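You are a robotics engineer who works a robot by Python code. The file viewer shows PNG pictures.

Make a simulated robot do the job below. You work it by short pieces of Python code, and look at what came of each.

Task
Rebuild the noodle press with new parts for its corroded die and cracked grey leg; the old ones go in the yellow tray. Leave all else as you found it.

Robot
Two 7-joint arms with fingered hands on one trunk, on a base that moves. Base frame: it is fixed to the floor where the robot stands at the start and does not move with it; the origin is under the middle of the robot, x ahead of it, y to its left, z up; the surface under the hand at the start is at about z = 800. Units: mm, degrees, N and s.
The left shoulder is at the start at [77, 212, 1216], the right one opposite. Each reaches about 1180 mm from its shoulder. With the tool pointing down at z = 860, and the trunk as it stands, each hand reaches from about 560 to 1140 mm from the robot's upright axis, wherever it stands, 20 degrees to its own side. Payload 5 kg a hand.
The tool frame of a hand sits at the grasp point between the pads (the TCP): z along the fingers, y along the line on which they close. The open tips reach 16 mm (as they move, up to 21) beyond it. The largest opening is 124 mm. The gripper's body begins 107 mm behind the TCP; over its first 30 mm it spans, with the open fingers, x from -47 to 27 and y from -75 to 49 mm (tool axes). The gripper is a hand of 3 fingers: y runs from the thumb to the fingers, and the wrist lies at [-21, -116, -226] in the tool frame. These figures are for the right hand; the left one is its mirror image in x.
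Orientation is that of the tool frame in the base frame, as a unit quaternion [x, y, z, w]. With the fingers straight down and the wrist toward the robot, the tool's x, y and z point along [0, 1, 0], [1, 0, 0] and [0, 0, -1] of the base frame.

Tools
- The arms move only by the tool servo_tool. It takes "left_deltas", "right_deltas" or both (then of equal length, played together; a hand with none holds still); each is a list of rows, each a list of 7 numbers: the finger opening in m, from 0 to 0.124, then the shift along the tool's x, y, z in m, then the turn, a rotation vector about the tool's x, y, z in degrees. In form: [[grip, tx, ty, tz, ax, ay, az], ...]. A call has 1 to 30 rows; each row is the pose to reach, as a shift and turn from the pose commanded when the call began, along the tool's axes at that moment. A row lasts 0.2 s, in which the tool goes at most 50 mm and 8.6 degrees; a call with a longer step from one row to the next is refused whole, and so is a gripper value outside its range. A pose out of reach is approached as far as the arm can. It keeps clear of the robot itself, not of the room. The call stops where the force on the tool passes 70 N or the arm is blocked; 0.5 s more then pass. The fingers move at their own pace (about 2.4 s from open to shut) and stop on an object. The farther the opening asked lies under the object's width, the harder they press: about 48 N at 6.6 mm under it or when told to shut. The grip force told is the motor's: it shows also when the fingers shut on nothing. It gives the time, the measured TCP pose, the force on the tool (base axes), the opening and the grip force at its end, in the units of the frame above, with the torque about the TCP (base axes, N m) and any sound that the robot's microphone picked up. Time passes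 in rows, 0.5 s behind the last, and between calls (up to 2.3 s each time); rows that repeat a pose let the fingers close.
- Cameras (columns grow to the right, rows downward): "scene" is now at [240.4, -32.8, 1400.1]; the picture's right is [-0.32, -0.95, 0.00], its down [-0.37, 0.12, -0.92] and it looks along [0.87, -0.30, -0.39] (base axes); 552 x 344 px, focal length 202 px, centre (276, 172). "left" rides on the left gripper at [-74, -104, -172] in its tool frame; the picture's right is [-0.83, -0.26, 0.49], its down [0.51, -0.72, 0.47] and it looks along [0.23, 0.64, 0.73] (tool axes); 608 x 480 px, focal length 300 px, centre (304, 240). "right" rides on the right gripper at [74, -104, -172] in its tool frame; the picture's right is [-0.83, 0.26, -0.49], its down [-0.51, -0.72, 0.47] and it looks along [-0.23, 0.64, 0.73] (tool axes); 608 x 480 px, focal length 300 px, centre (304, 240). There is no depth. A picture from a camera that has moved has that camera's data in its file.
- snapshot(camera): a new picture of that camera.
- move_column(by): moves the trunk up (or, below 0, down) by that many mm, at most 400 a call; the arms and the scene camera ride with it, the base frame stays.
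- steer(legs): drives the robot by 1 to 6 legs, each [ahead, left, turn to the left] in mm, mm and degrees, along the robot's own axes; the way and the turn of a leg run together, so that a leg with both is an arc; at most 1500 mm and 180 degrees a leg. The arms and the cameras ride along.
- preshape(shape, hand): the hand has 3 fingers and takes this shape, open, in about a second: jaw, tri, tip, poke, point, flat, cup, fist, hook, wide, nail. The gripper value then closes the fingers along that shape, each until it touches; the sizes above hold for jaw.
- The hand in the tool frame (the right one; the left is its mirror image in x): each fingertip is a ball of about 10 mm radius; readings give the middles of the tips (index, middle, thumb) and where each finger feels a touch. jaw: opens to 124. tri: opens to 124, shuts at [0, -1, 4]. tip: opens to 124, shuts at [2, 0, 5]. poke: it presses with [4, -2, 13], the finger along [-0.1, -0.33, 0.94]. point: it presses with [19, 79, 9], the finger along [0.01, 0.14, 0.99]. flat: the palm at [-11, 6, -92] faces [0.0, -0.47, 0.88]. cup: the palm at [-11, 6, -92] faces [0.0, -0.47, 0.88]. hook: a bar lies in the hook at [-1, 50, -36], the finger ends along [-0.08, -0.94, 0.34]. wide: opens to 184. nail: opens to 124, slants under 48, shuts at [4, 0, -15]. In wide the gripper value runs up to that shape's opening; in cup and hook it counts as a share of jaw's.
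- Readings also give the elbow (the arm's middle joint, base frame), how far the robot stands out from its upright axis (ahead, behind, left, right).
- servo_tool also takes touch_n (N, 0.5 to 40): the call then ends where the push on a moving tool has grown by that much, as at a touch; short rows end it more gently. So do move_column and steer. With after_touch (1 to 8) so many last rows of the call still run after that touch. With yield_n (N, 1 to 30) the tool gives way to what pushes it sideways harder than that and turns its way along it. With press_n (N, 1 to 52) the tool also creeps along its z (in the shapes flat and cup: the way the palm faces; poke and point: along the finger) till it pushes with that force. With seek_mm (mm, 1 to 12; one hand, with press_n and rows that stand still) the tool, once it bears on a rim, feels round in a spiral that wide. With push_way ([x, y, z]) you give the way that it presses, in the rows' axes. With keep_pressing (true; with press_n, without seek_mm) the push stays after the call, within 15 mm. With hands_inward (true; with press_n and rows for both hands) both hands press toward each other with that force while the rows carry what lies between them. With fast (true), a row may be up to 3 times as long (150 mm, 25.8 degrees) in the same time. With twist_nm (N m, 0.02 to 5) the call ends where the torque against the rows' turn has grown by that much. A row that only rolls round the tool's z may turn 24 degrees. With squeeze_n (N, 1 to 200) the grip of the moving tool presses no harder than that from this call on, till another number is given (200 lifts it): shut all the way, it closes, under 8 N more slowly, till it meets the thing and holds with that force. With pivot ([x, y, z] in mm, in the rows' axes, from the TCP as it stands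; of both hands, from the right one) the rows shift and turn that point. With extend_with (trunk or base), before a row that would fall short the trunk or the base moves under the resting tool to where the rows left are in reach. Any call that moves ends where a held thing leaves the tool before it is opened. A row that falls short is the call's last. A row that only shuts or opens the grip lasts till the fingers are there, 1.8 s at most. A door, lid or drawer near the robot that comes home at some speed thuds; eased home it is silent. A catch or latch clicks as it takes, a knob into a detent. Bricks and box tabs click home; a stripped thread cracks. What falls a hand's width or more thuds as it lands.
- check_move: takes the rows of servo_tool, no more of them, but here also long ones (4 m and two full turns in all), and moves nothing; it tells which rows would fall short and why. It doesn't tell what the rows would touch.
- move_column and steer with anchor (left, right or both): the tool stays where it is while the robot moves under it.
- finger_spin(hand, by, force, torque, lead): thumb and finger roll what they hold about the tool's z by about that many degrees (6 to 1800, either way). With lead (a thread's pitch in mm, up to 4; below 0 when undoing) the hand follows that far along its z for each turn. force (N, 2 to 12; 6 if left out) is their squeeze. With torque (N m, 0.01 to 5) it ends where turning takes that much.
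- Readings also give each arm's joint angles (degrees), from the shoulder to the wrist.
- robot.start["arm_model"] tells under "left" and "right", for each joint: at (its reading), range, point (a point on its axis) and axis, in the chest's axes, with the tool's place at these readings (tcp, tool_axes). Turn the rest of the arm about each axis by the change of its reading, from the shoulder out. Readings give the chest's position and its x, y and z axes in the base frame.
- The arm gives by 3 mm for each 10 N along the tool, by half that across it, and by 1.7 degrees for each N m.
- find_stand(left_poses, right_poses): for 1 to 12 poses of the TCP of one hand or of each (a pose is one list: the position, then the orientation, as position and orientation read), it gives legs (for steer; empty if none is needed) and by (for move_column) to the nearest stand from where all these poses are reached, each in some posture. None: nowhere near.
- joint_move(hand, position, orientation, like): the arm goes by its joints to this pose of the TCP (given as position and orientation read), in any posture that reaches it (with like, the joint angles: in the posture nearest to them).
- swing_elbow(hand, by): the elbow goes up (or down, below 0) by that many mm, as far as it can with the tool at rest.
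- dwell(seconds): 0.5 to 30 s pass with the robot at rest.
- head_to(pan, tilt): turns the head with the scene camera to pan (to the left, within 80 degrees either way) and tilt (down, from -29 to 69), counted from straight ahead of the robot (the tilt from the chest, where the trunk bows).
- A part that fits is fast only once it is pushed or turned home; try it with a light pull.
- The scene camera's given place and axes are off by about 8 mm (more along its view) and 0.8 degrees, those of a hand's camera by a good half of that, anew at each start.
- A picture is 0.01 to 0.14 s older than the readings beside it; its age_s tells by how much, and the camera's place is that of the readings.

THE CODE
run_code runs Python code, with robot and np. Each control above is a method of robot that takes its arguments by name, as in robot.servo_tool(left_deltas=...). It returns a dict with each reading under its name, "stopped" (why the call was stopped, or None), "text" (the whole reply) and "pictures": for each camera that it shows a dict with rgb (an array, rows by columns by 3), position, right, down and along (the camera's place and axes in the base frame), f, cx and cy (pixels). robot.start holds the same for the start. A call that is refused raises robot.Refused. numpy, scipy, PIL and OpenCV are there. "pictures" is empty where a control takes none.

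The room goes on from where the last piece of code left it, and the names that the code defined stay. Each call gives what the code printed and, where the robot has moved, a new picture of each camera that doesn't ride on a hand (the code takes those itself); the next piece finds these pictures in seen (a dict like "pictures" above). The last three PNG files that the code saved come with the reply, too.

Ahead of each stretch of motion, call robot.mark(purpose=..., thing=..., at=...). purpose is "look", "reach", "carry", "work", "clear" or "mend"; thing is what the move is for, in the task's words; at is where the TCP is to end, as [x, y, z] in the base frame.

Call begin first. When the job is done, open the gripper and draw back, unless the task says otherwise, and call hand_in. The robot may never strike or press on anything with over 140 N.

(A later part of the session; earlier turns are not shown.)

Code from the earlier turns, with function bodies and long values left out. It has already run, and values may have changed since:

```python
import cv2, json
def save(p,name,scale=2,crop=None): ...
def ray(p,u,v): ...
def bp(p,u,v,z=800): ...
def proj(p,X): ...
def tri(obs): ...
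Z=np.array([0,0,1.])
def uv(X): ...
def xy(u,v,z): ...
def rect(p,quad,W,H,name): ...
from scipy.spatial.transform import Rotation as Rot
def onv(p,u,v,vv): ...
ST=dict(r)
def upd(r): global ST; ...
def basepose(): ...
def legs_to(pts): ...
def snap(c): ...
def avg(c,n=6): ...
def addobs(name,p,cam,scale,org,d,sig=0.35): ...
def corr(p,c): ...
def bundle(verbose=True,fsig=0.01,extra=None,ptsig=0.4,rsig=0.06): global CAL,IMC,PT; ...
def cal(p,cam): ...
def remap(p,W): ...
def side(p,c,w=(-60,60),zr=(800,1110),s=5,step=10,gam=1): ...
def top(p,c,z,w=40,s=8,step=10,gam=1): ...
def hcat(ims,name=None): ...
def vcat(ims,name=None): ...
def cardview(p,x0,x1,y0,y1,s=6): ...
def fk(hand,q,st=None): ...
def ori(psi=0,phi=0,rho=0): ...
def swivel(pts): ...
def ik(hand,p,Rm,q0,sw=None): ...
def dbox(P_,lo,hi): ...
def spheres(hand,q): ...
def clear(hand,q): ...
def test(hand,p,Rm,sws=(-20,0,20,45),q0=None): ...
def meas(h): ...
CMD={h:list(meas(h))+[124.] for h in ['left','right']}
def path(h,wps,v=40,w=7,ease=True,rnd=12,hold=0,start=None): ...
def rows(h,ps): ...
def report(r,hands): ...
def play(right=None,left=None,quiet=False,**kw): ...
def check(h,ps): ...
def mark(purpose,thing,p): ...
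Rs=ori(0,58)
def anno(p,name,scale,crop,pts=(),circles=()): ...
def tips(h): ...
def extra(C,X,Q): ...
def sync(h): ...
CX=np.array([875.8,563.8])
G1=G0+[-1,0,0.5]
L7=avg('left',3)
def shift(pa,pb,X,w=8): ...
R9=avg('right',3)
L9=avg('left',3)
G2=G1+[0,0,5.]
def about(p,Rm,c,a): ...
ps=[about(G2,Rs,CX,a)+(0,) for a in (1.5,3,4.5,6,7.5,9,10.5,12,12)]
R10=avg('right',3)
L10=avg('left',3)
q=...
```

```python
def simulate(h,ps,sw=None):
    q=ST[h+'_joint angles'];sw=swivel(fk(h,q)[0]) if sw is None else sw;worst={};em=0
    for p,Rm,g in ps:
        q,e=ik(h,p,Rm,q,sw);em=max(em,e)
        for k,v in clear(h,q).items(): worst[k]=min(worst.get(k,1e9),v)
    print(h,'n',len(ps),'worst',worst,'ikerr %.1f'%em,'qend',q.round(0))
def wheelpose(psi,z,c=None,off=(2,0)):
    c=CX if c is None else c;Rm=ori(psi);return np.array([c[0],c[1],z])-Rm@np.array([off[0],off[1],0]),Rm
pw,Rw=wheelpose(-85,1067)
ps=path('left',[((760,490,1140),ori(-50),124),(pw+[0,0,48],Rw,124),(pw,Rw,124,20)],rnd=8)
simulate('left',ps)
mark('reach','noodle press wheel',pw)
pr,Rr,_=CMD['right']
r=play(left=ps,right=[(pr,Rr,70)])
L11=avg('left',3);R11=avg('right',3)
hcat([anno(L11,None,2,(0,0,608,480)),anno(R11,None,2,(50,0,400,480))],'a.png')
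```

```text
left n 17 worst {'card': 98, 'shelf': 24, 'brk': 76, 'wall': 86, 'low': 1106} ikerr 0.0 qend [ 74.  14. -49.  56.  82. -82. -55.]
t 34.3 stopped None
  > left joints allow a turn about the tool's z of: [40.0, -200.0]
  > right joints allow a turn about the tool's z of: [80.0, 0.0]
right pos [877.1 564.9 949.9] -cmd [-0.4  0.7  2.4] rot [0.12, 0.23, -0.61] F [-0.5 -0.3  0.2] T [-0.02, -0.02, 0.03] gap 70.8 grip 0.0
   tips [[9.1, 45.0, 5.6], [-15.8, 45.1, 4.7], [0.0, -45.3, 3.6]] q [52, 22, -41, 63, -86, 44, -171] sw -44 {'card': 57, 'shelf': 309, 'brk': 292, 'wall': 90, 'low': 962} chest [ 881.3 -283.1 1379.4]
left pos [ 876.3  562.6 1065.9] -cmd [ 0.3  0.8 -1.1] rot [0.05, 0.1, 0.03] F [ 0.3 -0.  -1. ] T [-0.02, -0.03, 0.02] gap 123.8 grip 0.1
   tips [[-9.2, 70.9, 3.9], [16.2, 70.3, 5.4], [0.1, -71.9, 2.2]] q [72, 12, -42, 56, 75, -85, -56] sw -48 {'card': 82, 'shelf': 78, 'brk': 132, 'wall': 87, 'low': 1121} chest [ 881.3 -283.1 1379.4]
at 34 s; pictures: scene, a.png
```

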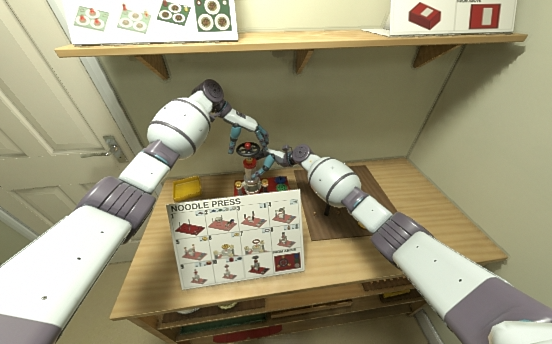

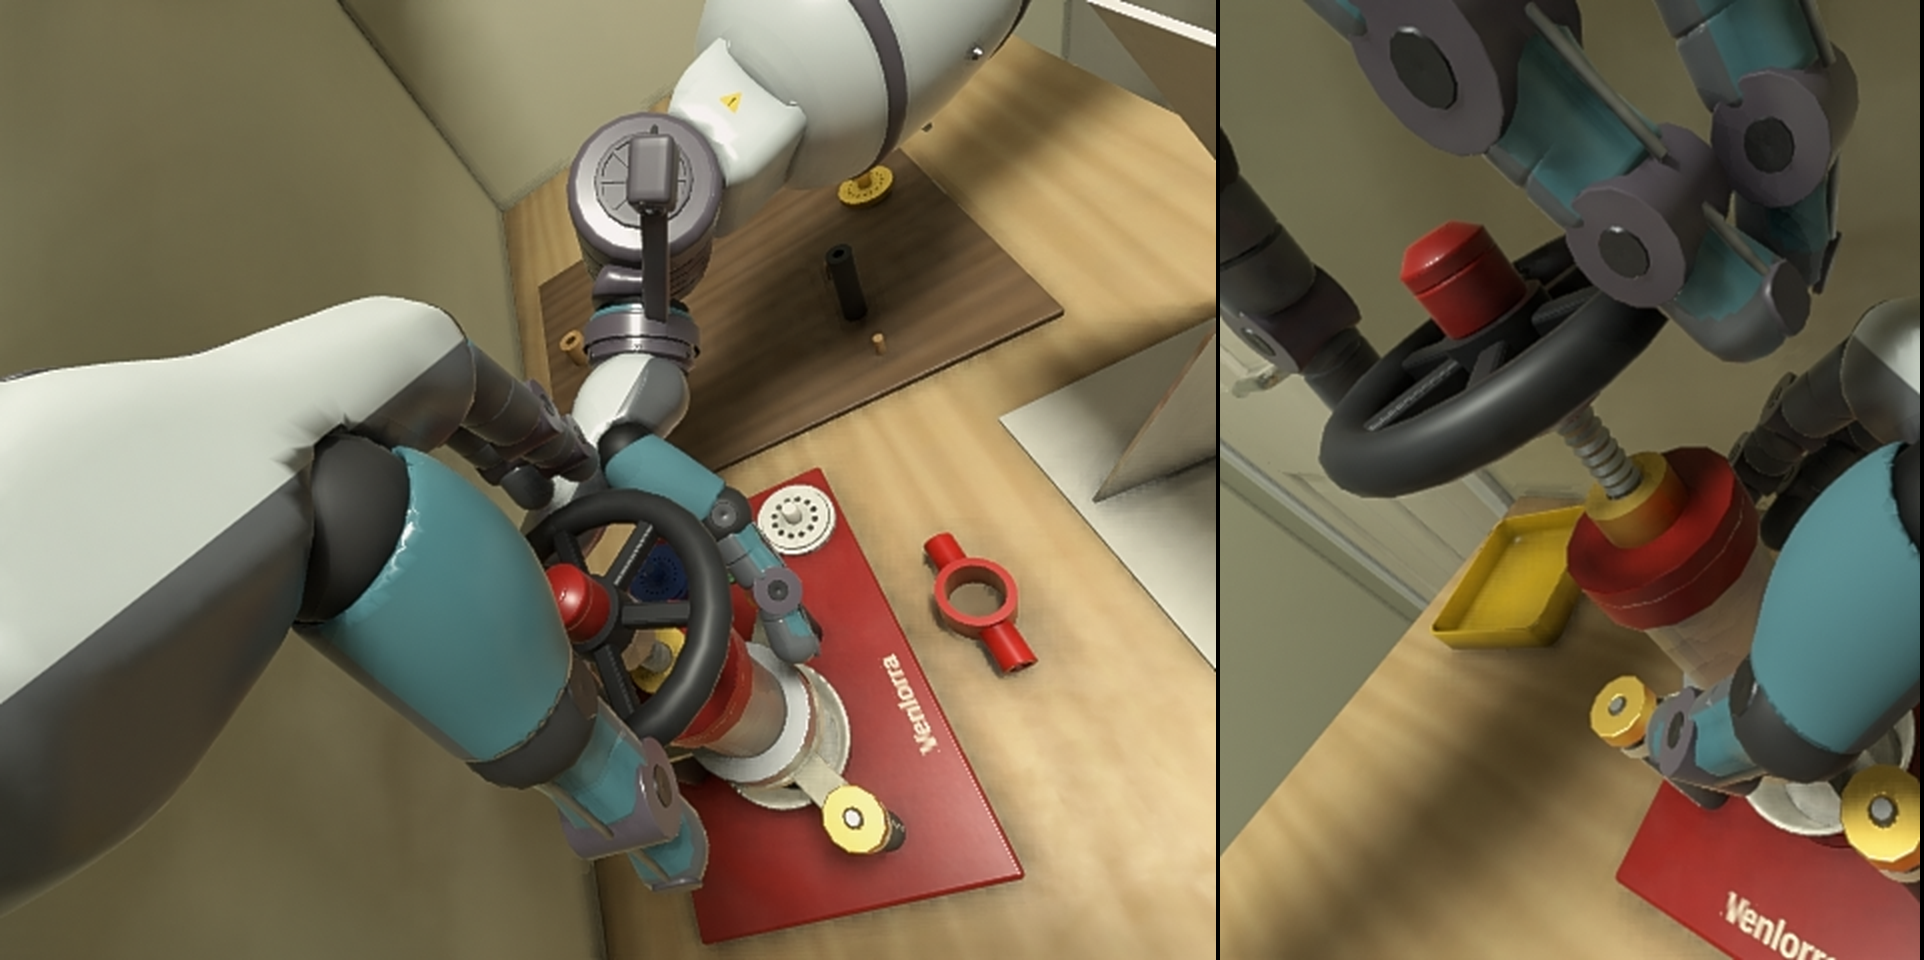

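```python
CMD['right'][0]=CMD['right'][0]+[0,0.5,2.3]
mark('reach','noodle press wheel',pw)
r=play(left=[(pw,Rw,0)]*2,squeeze_n=18)
R12=avg('right',3)
ps=[wheelpose(a,1067)+(0,) for a in (-82,-76,-68,-60,-52,-44,-36,-31,-29)]
mark('work','noodle press barrel',ps[-1][0])
r=play(left=ps,twist_nm=0.35)
L13=avg('left',3);R13=avg('right',3)
hcat([anno(R12,None,4,(150,170,380,420)),anno(R13,None,4,(150,170,380,420))],'a.png')
hcat([top(cal(R12,'right'),CX,997,36,10),top(cal(R13,'right'),CX,997,36,10)],'b.png')
```

```text
t 36.1 stopped None
  > left_mean force: [-0.25, 0.17, 0.07]
  > left_touch: [[-6.3, 48.8, 5.3], [12.6, 48.5, 5.1], [-0.8, -50.1, 2.8]]
  > right_mean force: [0.18, -0.16, 0.01]
  > left joints allow a turn about the tool's z of: [40.0, -200.0]
left pos [ 874.6  561.  1066.2] -cmd [-1.4 -0.8 -0.8] rot [0.06, -0.15, 0.13] F [-0.5  0.6  0.7] T [0.02, -0.02, -0.01] gap 95.6 grip 18.1
   tips [[-9.0, 55.2, 5.5], [16.4, 55.4, 4.7], [-0.3, -57.7, 4.6]] q [72, 12, -42, 56, 75, -85, -56] sw -48 {'card': 82, 'shelf': 78, 'brk': 130, 'wall': 86, 'low': 1121} chest [ 880.8 -283.1 1379.4]
t 38.4 stopped None
  > left_touch: [[-6.7, 49.2, 5.1], [13.0, 48.7, 5.7], [-1.8, -50.4, 4.3]]
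  > left joints allow a turn about the tool's z of: [90.0, -90.0]
left pos [ 877.5  561.9 1068. ] -cmd [-0. -1.  1.] rot [0.0, 0.0, -0.13] F [ 0.3 -0.3 -1.2] T [-0.04, 0.03, -0.02] gap 94.1 grip 18.3
   tips [[-8.2, 56.5, 4.7], [16.4, 55.4, 4.7], [-1.1, -58.3, 4.5]] q [64, 17, -44, 80, 42, -76, 11] sw -45 {'card': 57, 'shelf': 88, 'brk': 190, 'wall': 110, 'low': 1074} chest [ 881.  -283.3 1379.6]
at 38 s; pictures: scene, a.png, b.png
```

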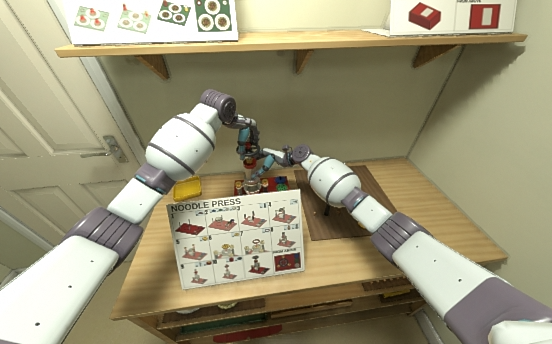

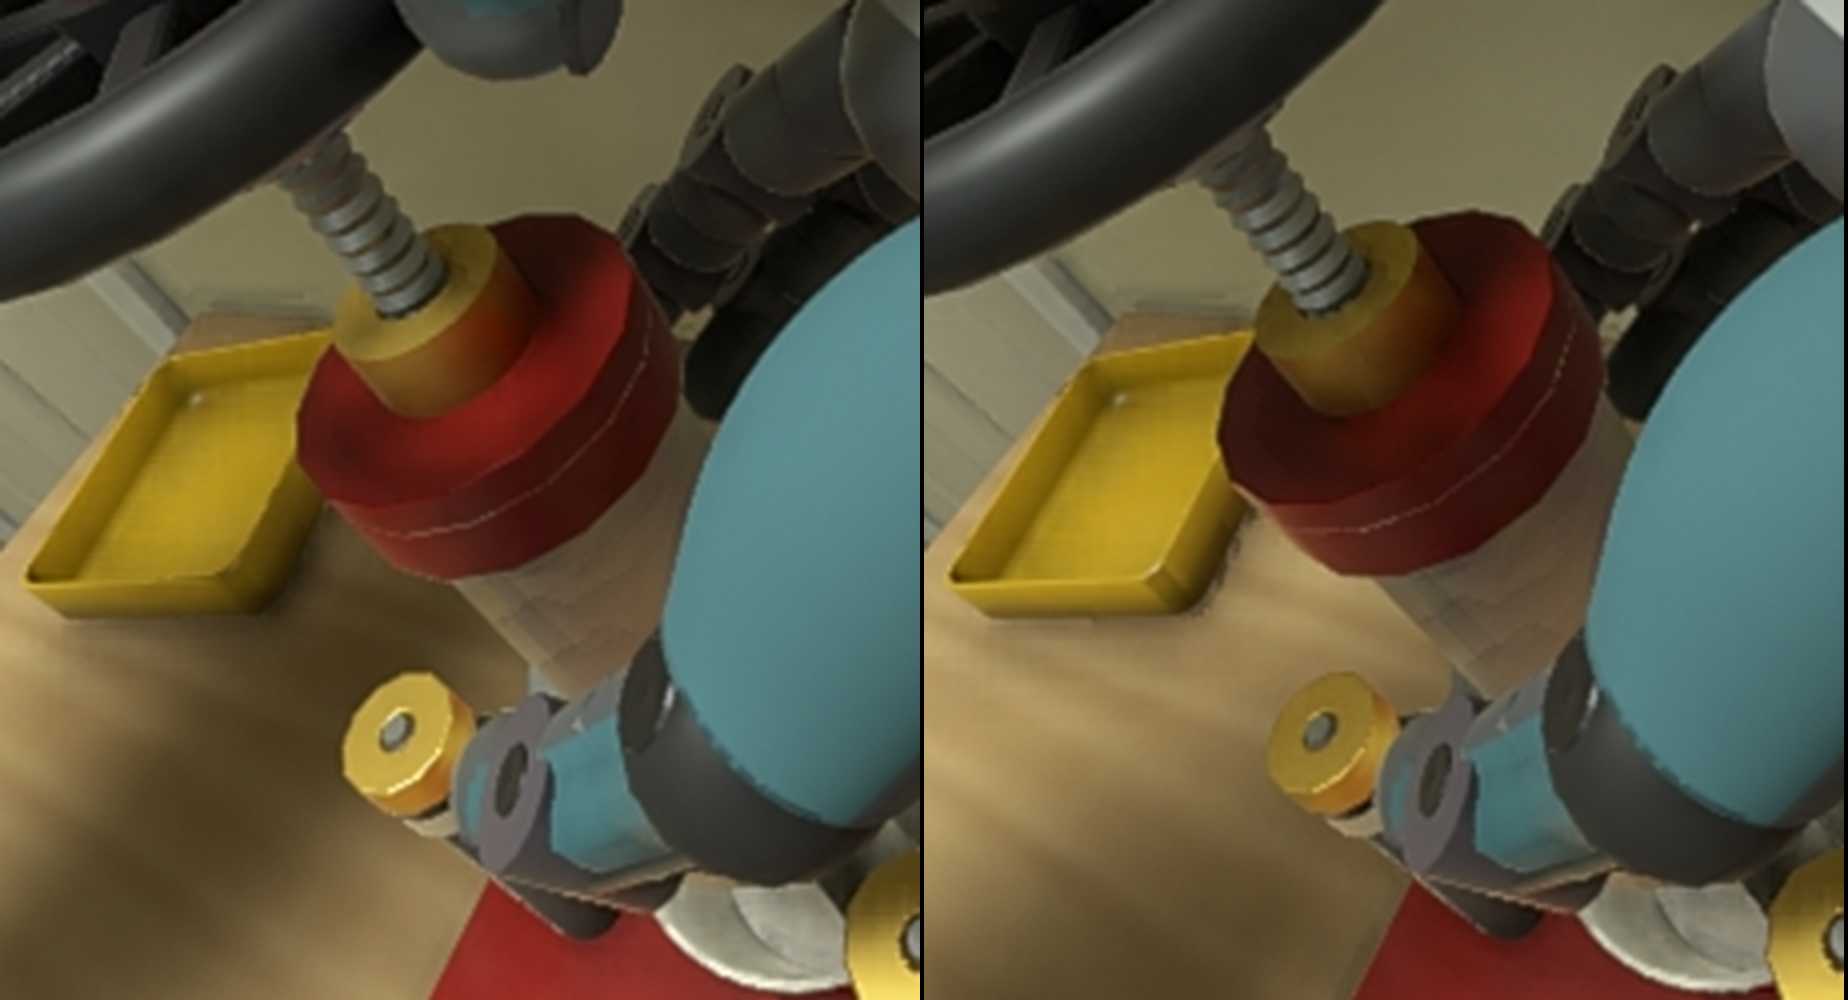

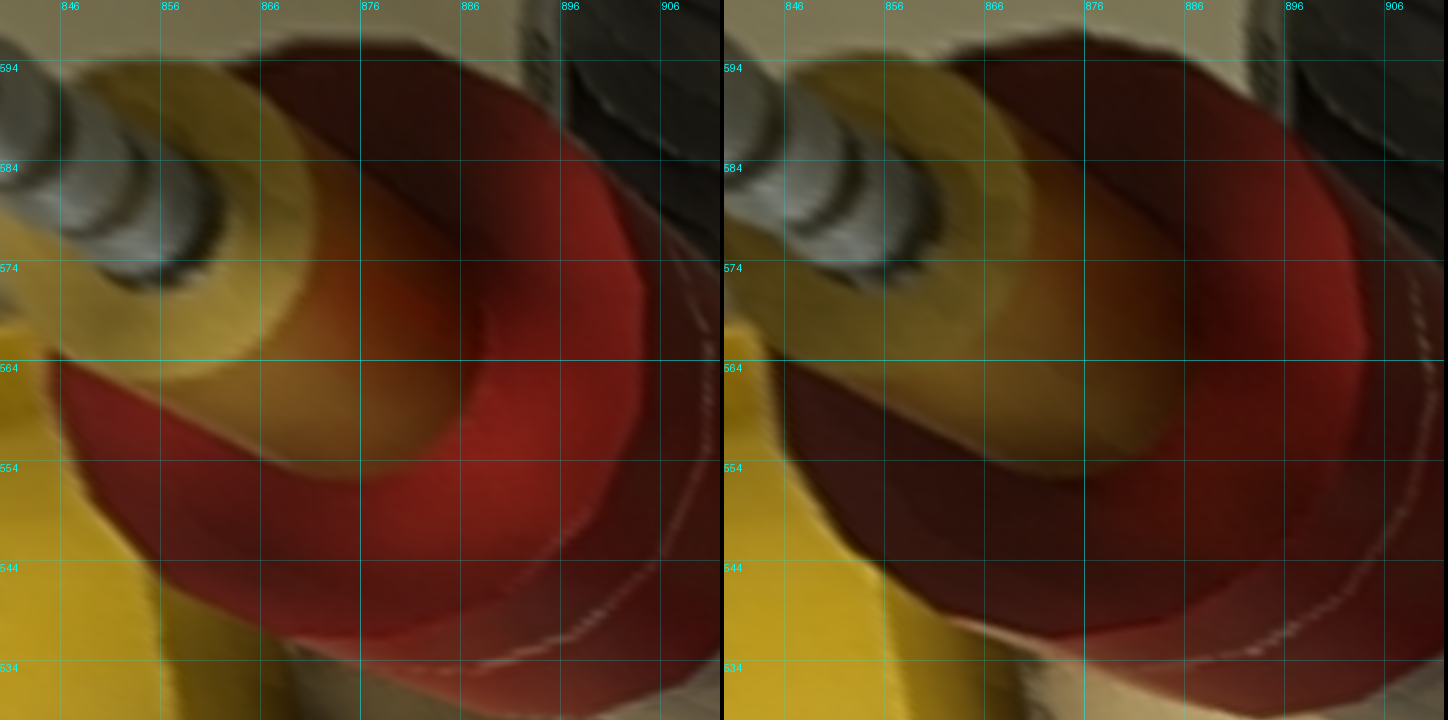

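```python
def ramp(a,b,step=8):
    n=int(np.ceil(abs(b-a)/step+1.0));t=np.linspace(0,n,n*20+1);vel=np.minimum(1,np.minimum(t,n-t)/1.0);s=np.r_[0,np.cumsum((vel[1:]+vel[:-1])/2)];return a+(b-a)*s[20::20]/s[-1]
ps=[wheelpose(a,1067+(a+85)/360*3.5)+(0,) for a in ramp(-29,45)]
simulate('left',ps[::3])
mark('work','noodle press barrel',ps[-1][0])
r=play(left=ps,twist_nm=0.35)
L14=avg('left',3);R14=avg('right',3)
hcat([anno(R12,None,4,(150,170,380,440)),anno(R14,None,4,(150,170,380,440))],'a.png')
save(L14,'b.png',2)
```

```text
left n 4 worst {'card': 55, 'shelf': 77, 'brk': 183, 'wall': 110, 'low': 1069} ikerr 0.0 qend [  68.    6.  -50.   74.    9. -106.   77.]
t 40.9 stopped None
  > left_touch: [[-7.1, 49.7, 4.9], [13.0, 49.5, 5.2], [-0.7, -49.9, 3.4]]
  > left joints allow a turn about the tool's z of: [160.0, -10.0]
left pos [ 878.5  565.9 1068.3] -cmd [1.3 0.7 0. ] rot [0.27, 0.38, 0.09] F [ 1.3  2.1 -2. ] T [-0.06, 0.02, -0.06] gap 95.0 grip 17.8
   tips [[-8.2, 56.5, 4.7], [16.4, 55.4, 4.7], [-0.7, -56.8, 3.5]] q [66, 4, -45, 72, 3, -108, 76] sw -51 {'card': 57, 'shelf': 77, 'brk': 177, 'wall': 116, 'low': 1075} chest [ 881.  -282.3 1379.8]
at 41 s; pictures: scene, a.png, b.png
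```

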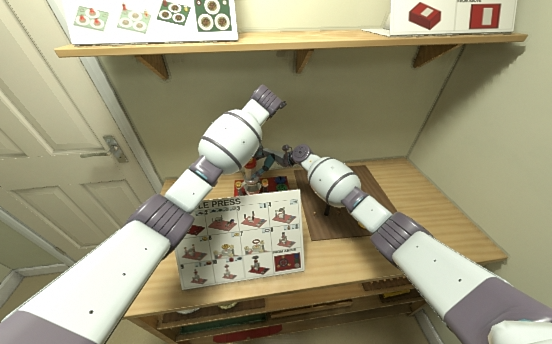

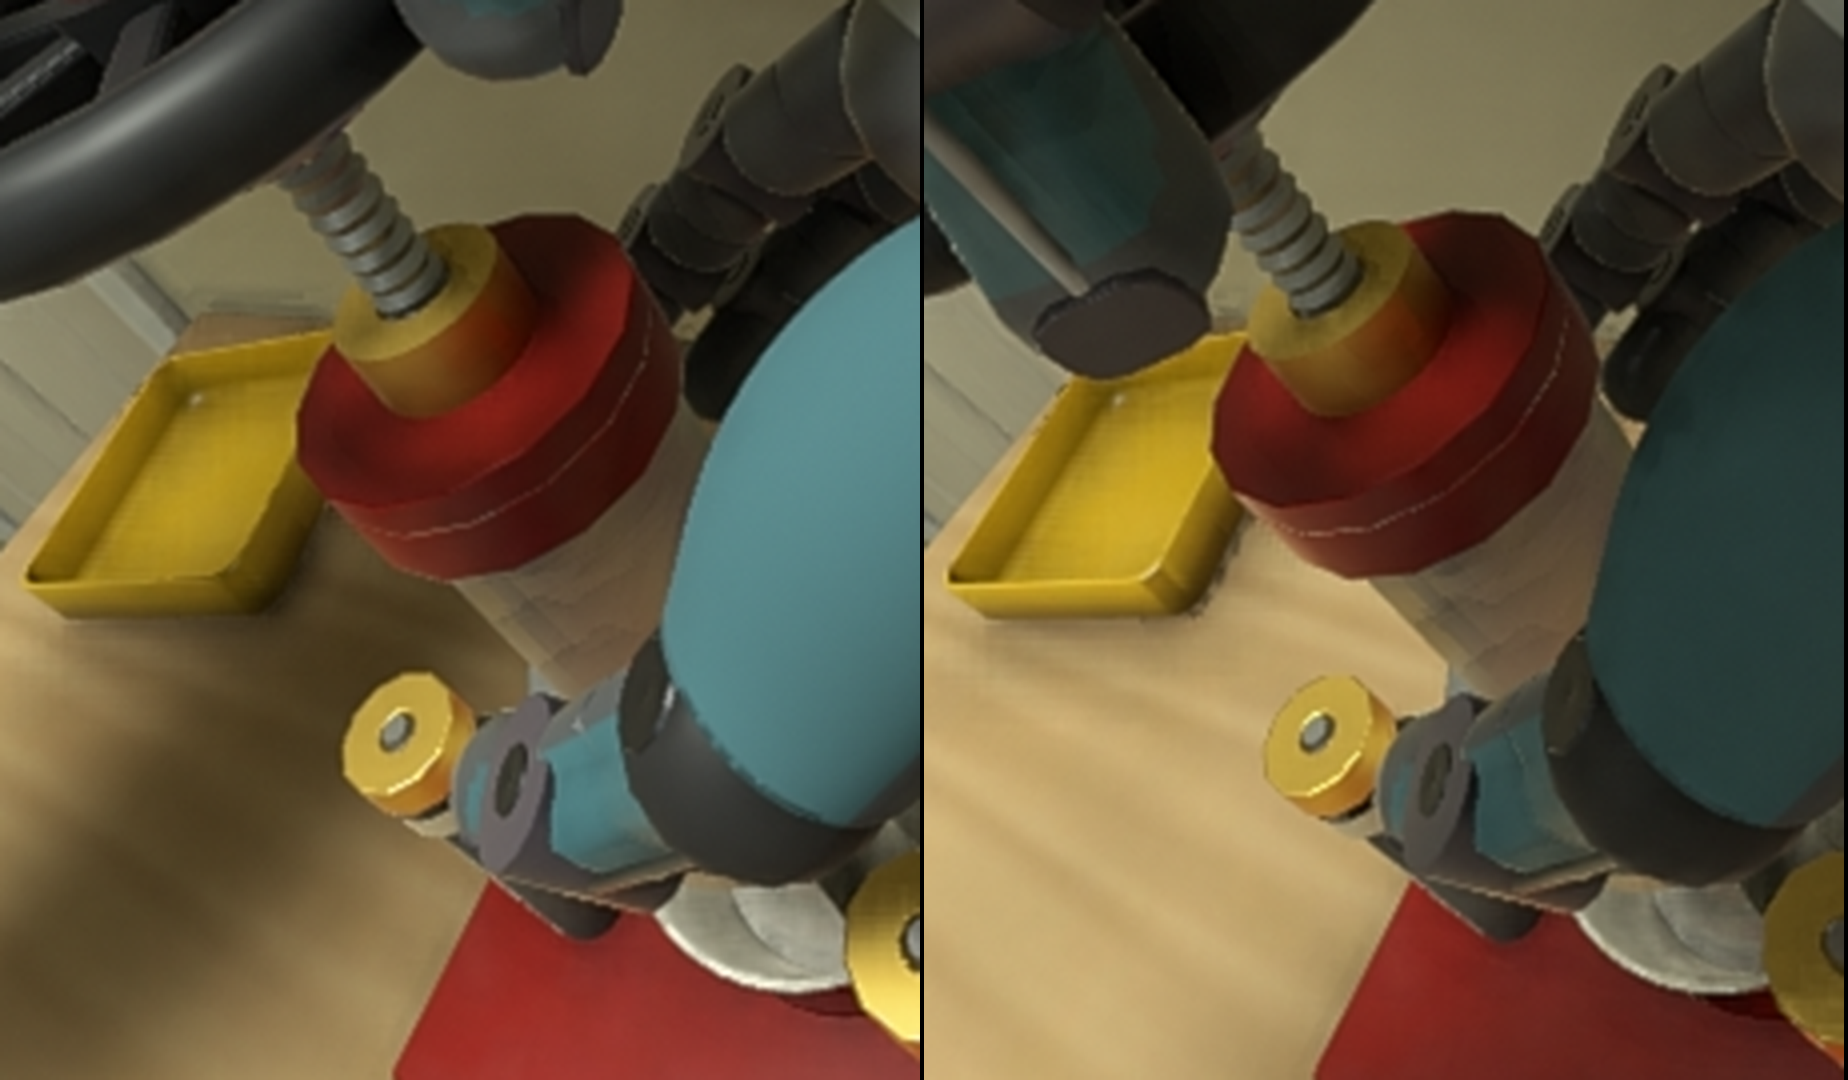

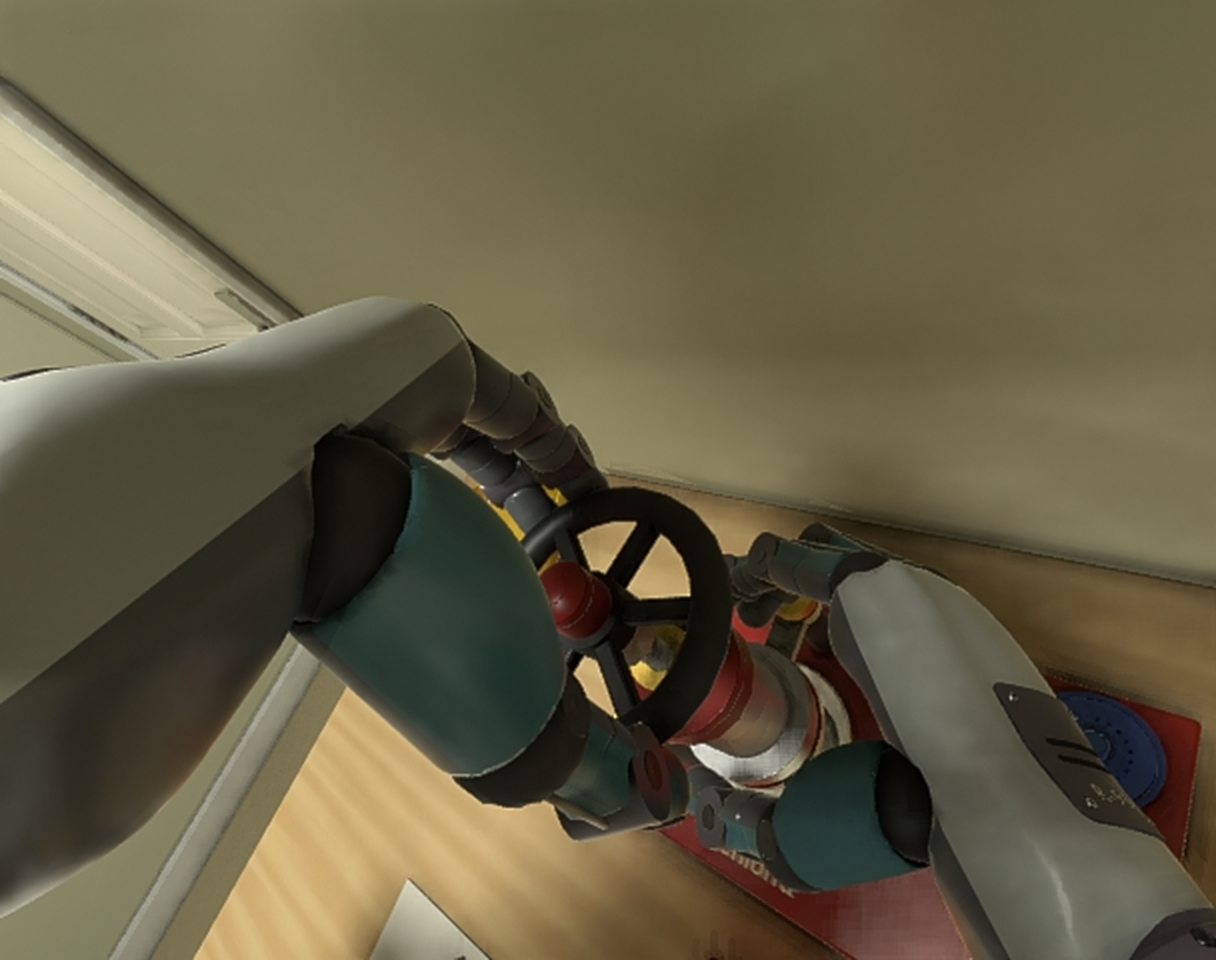

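```python
def rise(pa,pb):
    def sh(X,w):
        a=proj(pa,xy(*X));s=8
        def patch(p,c,w):
            g=np.arange(-w,w,1/s);im=p['rgb'].astype(np.float32)
            im=im/(im.sum(2,keepdims=True)+30)
            return cv2.remap(im,(c[0]-.5+g[None,:]+0*g[:,None]).astype(np.float32),(c[1]-.5+g[:,None]+0*g[None,:]).astype(np.float32),cv2.INTER_CUBIC)
        m=cv2.matchTemplate(patch(pb,a,w+14),patch(pa,a,w),cv2.TM_CCOEFF_NORMED);_,mx,_,l=cv2.minMaxLoc(m)
        return np.array(l)/s-14,mx
    X=(CX[0]+8,CX[1]-4,1004);s1,m1=sh(X,22);s0,m0=sh(PT['nFL'],14);up=proj(pa,xy(*X)+Z)-proj(pa,xy(*X))
    return 'rise %.2f'%((s1-s0)@up/(up@up)),s1,s0,round(m1,2),round(m0,2)
RR=cal(R12,'right')
print(rise(RR,R13),rise(RR,R14))
TURN=12+130
def regrip(psi0,psi1,z,sq=18,op=114):
    p,Rm,_=CMD['left'];ps=[(p,Rm,op),(p,Rm,op)]
    ps+=[(p,ori(a),op) for a in ramp(psi0,psi1,18)]
    p2,R2=wheelpose(psi1,z);ps+=[(p2,R2,106),(p2,R2,0)]
    return play(left=ps,squeeze_n=sq,quiet=True)
def stroke():
    global TURN
    z=1067+TURN/360*3
    mark('work','noodle press barrel',wheelpose(45,z)[0])
    r=regrip(45,-85,z)
    if r['stopped']: return r
    r=play(left=[wheelpose(a,z+(a+85)/360*3)+(0,) for a in ramp(-85,45,8.3)],twist_nm=0.35)
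    TURN+=130;p=avg('right',3);print('TURN',TURN,rise(RR,p));return r,p
r,R15=stroke()
hcat([anno(R12,None,4,(150,170,380,440)),anno(R15,None,4,(150,170,380,440))],'a.png')
```

```text
('rise 0.39', array([-0.4, -0.5]), array([-0.1,  0. ]), 0.96, 0.73) ('rise 1.01', array([-2.1, -0.5]), array([-0.8,  0.2]), 0.99, 0.75)
t 49.9 stopped None
  > left_touch: [[-9.3, 48.7, 5.5], [15.1, 49.1, 4.2], [-0.1, -48.6, 3.5]]
  > left joints allow a turn about the tool's z of: [160.0, -70.0]
left pos [ 875.4  566.6 1068.6] -cmd [-1.9  1.4 -0.7] rot [0.32, -0.03, -0.02] F [-0.2  2.7  0.3] T [-0.1, -0.08, -0.02] gap 92.7 grip 17.8
   tips [[-9.2, 56.0, 4.7], [14.5, 55.7, 5.0], [-0.7, -56.8, 3.5]] q [66, 4, -45, 72, 4, -108, 76] sw -51 {'card': 58, 'shelf': 76, 'brk': 177, 'wall': 116, 'low': 1075} chest [ 880.7 -282.5 1379.6]
TURN 272 ('rise 1.66', array([-2.2, -1.6]), array([-0.5,  0. ]), 0.98, 0.75)
at 50 s; pictures: scene, a.png
```

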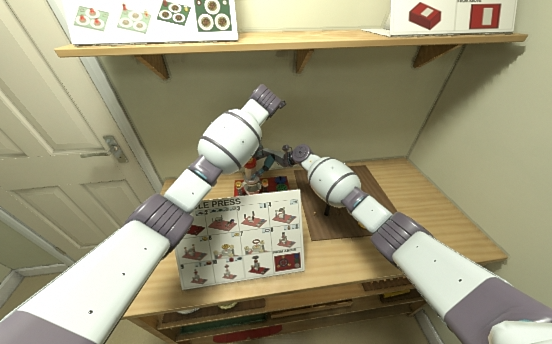

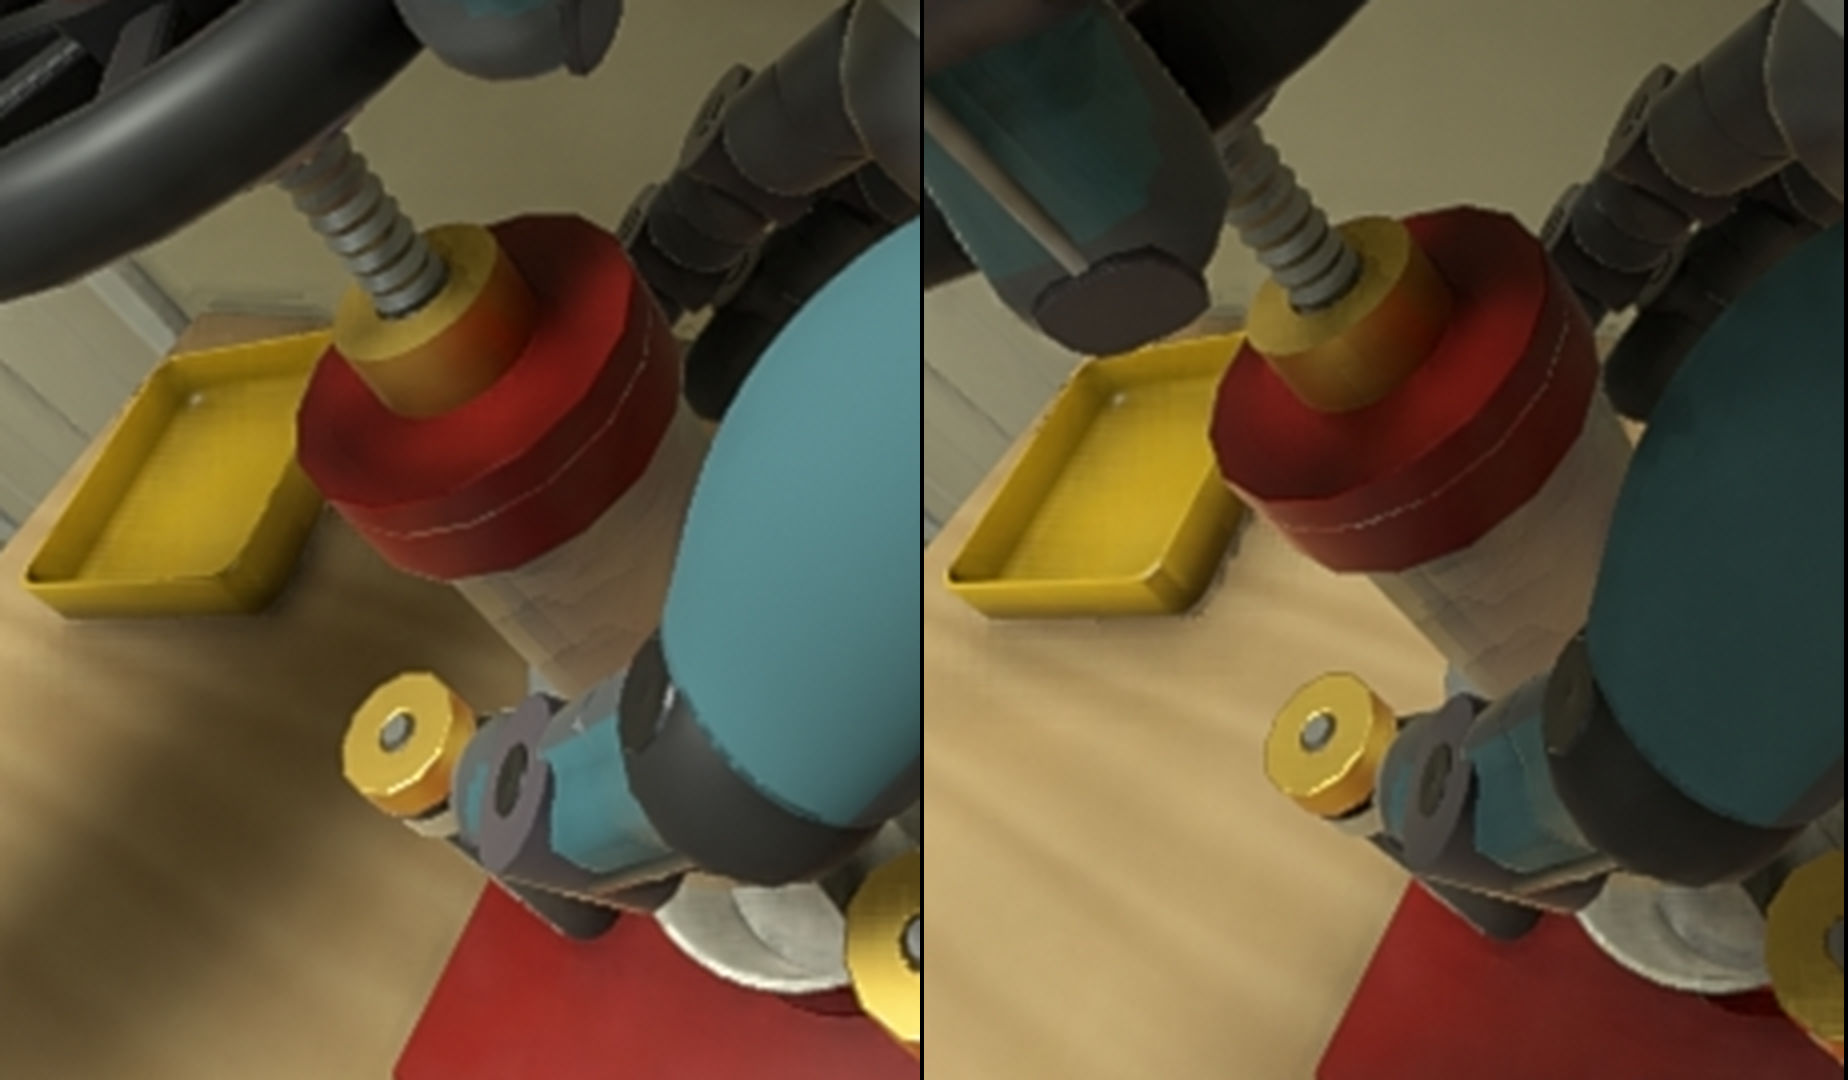

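```python
def stroke():
    global TURN
    z=1067+TURN/360*2.4
    mark('work','noodle press barrel',wheelpose(45,z)[0])
    r=regrip(45,-85,z)
    if r['stopped']: return r,None
    r=play(left=[wheelpose(a,z+(a+85)/360*2.4)+(0,) for a in ramp(-85,45,8.3)],twist_nm=0.35)
    TURN+=130;p=avg('right',3);print('TURN',TURN,rise(RR,p));return r,p
r,R16=stroke()
hcat([anno(R12,None,4,(150,170,380,440)),anno(R16,None,4,(150,170,380,440))],'a.png')
```

```text
t 58.9 stopped None
  > left_touch: [[-7.2, 49.2, 4.5], [13.5, 48.0, 4.8], [1.0, -50.4, 4.2]]
  > left joints allow a turn about the tool's z of: [160.0, -20.0]
left pos [ 875.7  567.1 1070. ] -cmd [-1.5  1.9  0.3] rot [0.25, 0.06, -0.02] F [ 1.3  4.5 -1.5] T [-0.06, -0.07, -0.04] gap 92.6 grip 17.6
   tips [[-9.2, 55.5, 4.9], [14.8, 55.0, 4.6], [0.2, -57.8, 4.1]] q [66, 4, -46, 72, 5, -108, 77] sw -50 {'card': 59, 'shelf': 76, 'brk': 177, 'wall': 116, 'low': 1078} chest [ 881.  -283.8 1378.9]
TURN 402 ('rise 2.71', array([-3.5, -2.9]), array([-0.8, -0.1]), 0.97, 0.75)
at 59 s; pictures: scene, a.png
```

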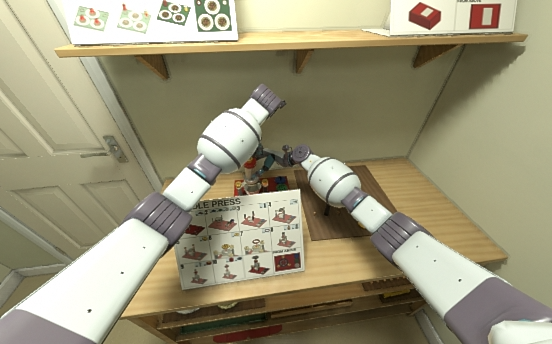

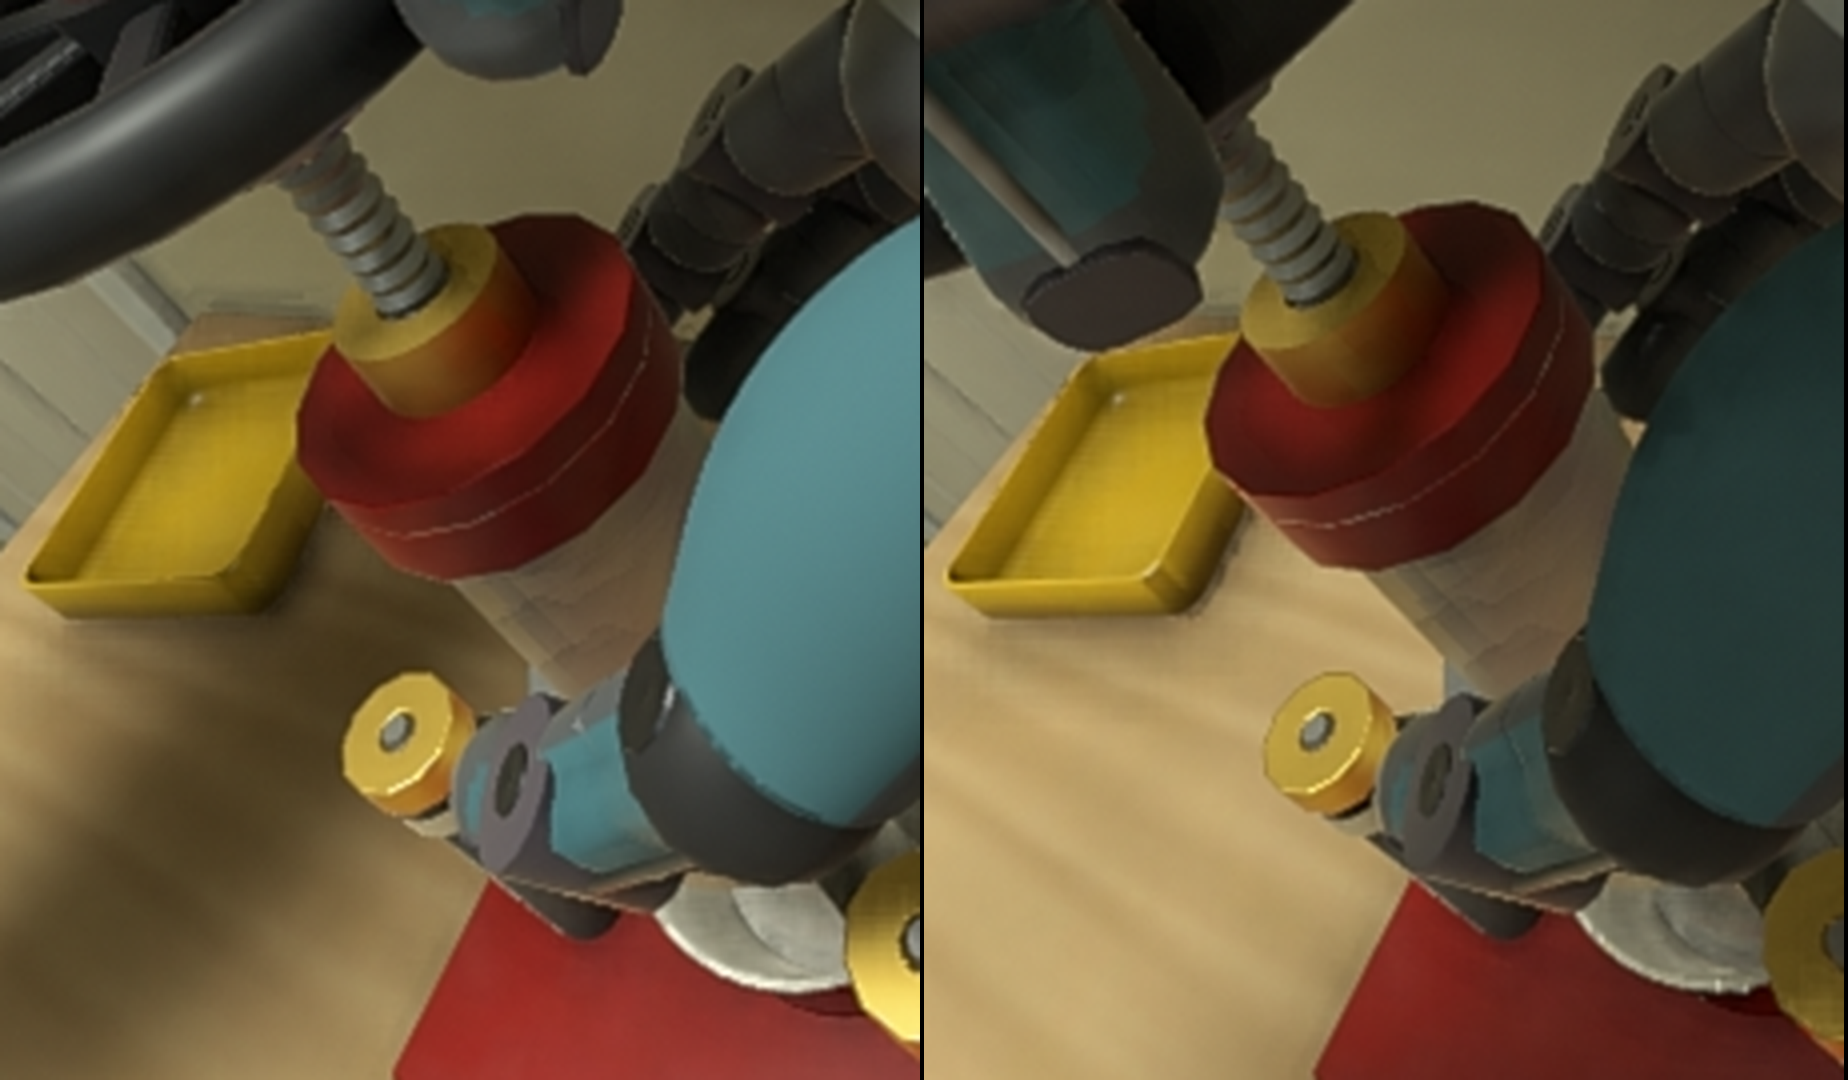

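```python
r,R17=stroke()
hcat([anno(R16,None,4,(150,170,380,440)),anno(R17,None,4,(150,170,380,440))],'a.png')
```

```text
t 67.8 stopped None
  > left_touch: [[-7.6, 50.7, 3.8], [13.4, 50.8, 4.4], [-1.3, -48.0, 3.9]]
  > left joints allow a turn about the tool's z of: [160.0, -70.0]
left pos [ 877.3  565.1 1069. ] -cmd [ 0.1 -0.2 -1.5] rot [0.16, -0.01, -0.25] F [ 2.7 -1.9 -0.3] T [-0.1, -0.06, -0.06] gap 100.2 grip 17.9
   tips [[-9.0, 58.3, 6.3], [16.4, 58.6, 4.8], [-0.6, -55.1, 4.4]] q [66, 4, -47, 73, 5, -108, 77] sw -49 {'card': 60, 'shelf': 75, 'brk': 178, 'wall': 119, 'low': 1079} chest [ 881.2 -284.2 1378.8]
TURN 532 ('rise 3.42', array([-3.8, -4.1]), array([-0.5, -0.5]), 0.94, 0.75)
at 68 s; pictures: scene, a.png
```

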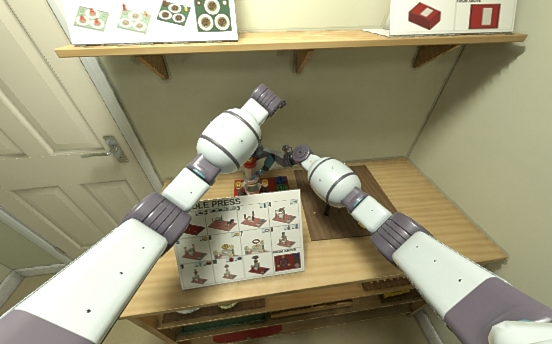

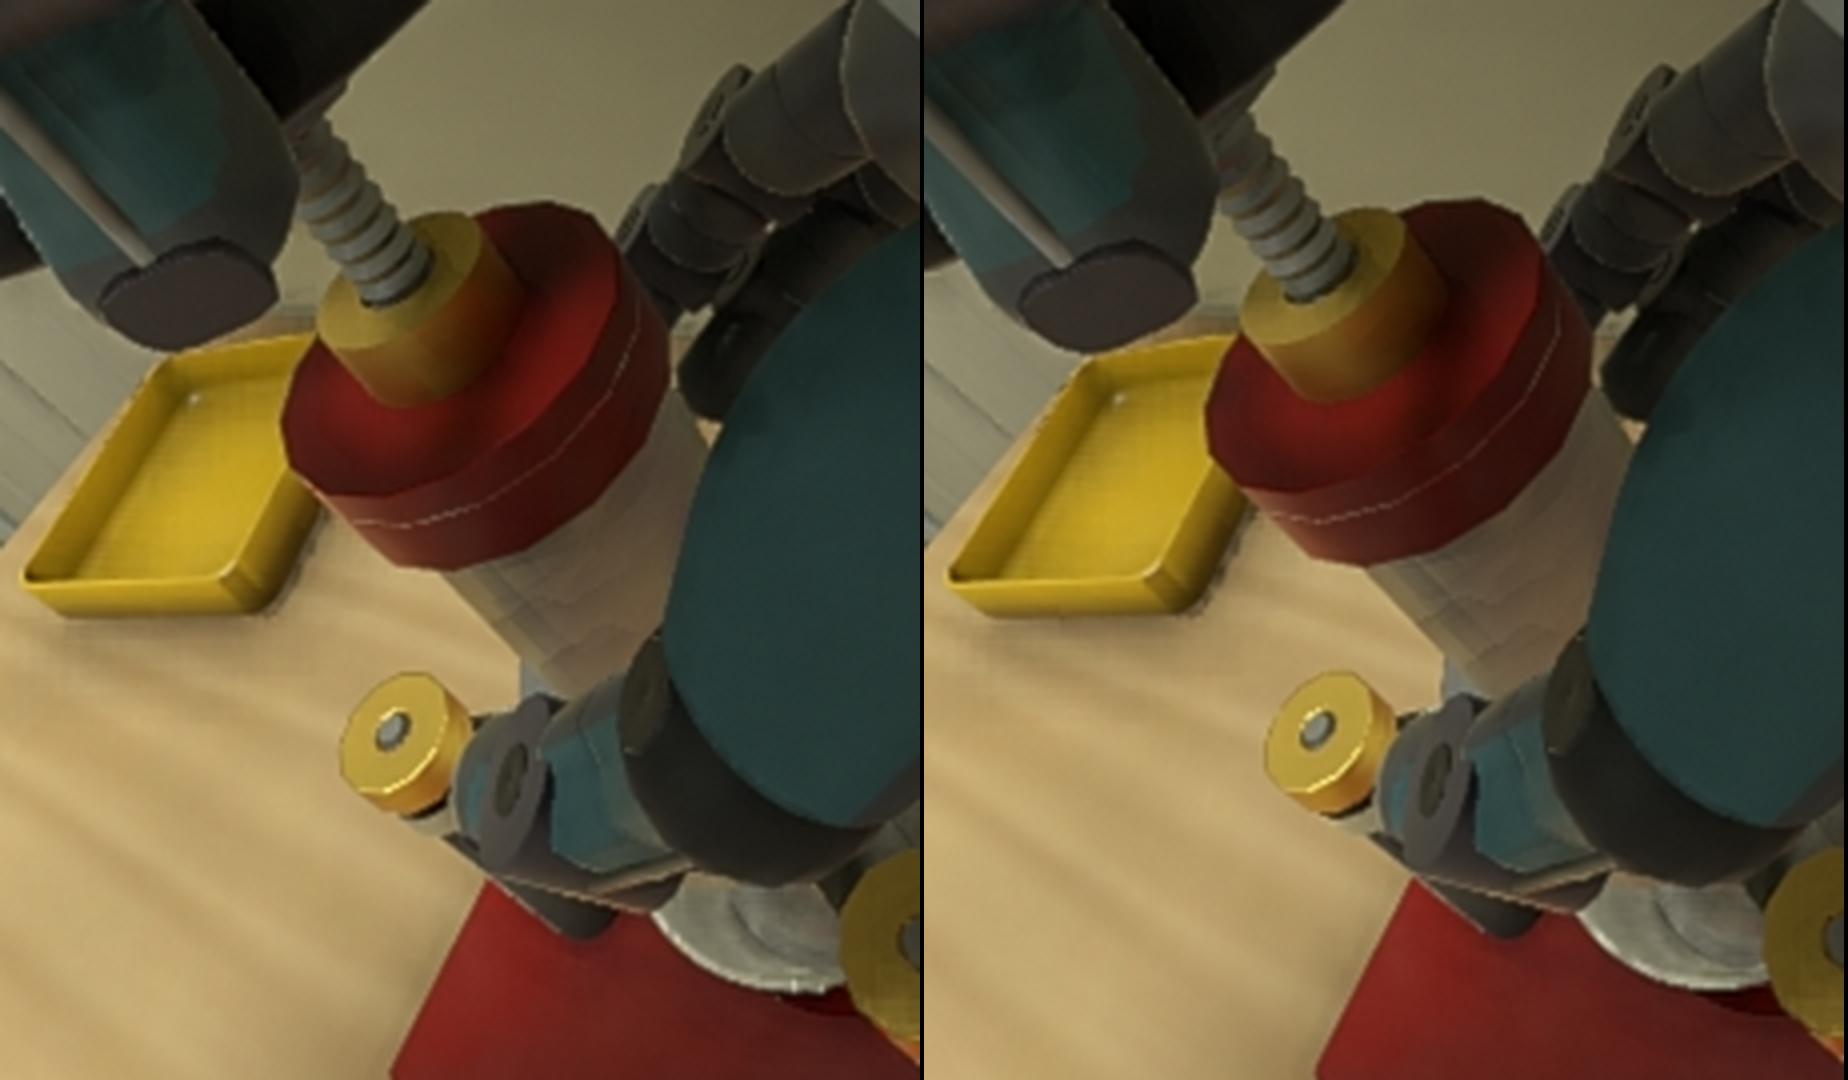

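```python
r,R18=stroke()
hcat([anno(R17,None,4,(150,170,380,440)),anno(R18,None,4,(150,170,380,440))],'a.png')
```

```text
t 76.4 stopped None
  > left_touch: [[-8.2, 49.3, 5.2], [15.4, 48.3, 5.5], [-0.3, -49.2, 3.7]]
  > left joints allow a turn about the tool's z of: [160.0, -70.0]
left pos [ 876.6  566.3 1072.2] -cmd [-0.6  1.   0.8] rot [0.26, 0.22, 0.2] F [-0.3  0.5  0.6] T [0.02, 0.03, 0.01] gap 94.5 grip 17.6
   tips [[-7.7, 56.6, 5.4], [16.4, 56.5, 4.8], [-0.6, -56.9, 3.9]] q [67, 4, -48, 72, 6, -108, 78] sw -48 {'card': 62, 'shelf': 75, 'brk': 176, 'wall': 117, 'low': 1084} chest [ 881.2 -283.9 1379. ]
TURN 662 ('rise 4.06', array([-4.9, -4.1]), array([-0.6, -0.1]), 0.98, 0.75)
at 76 s; pictures: scene, a.png
```

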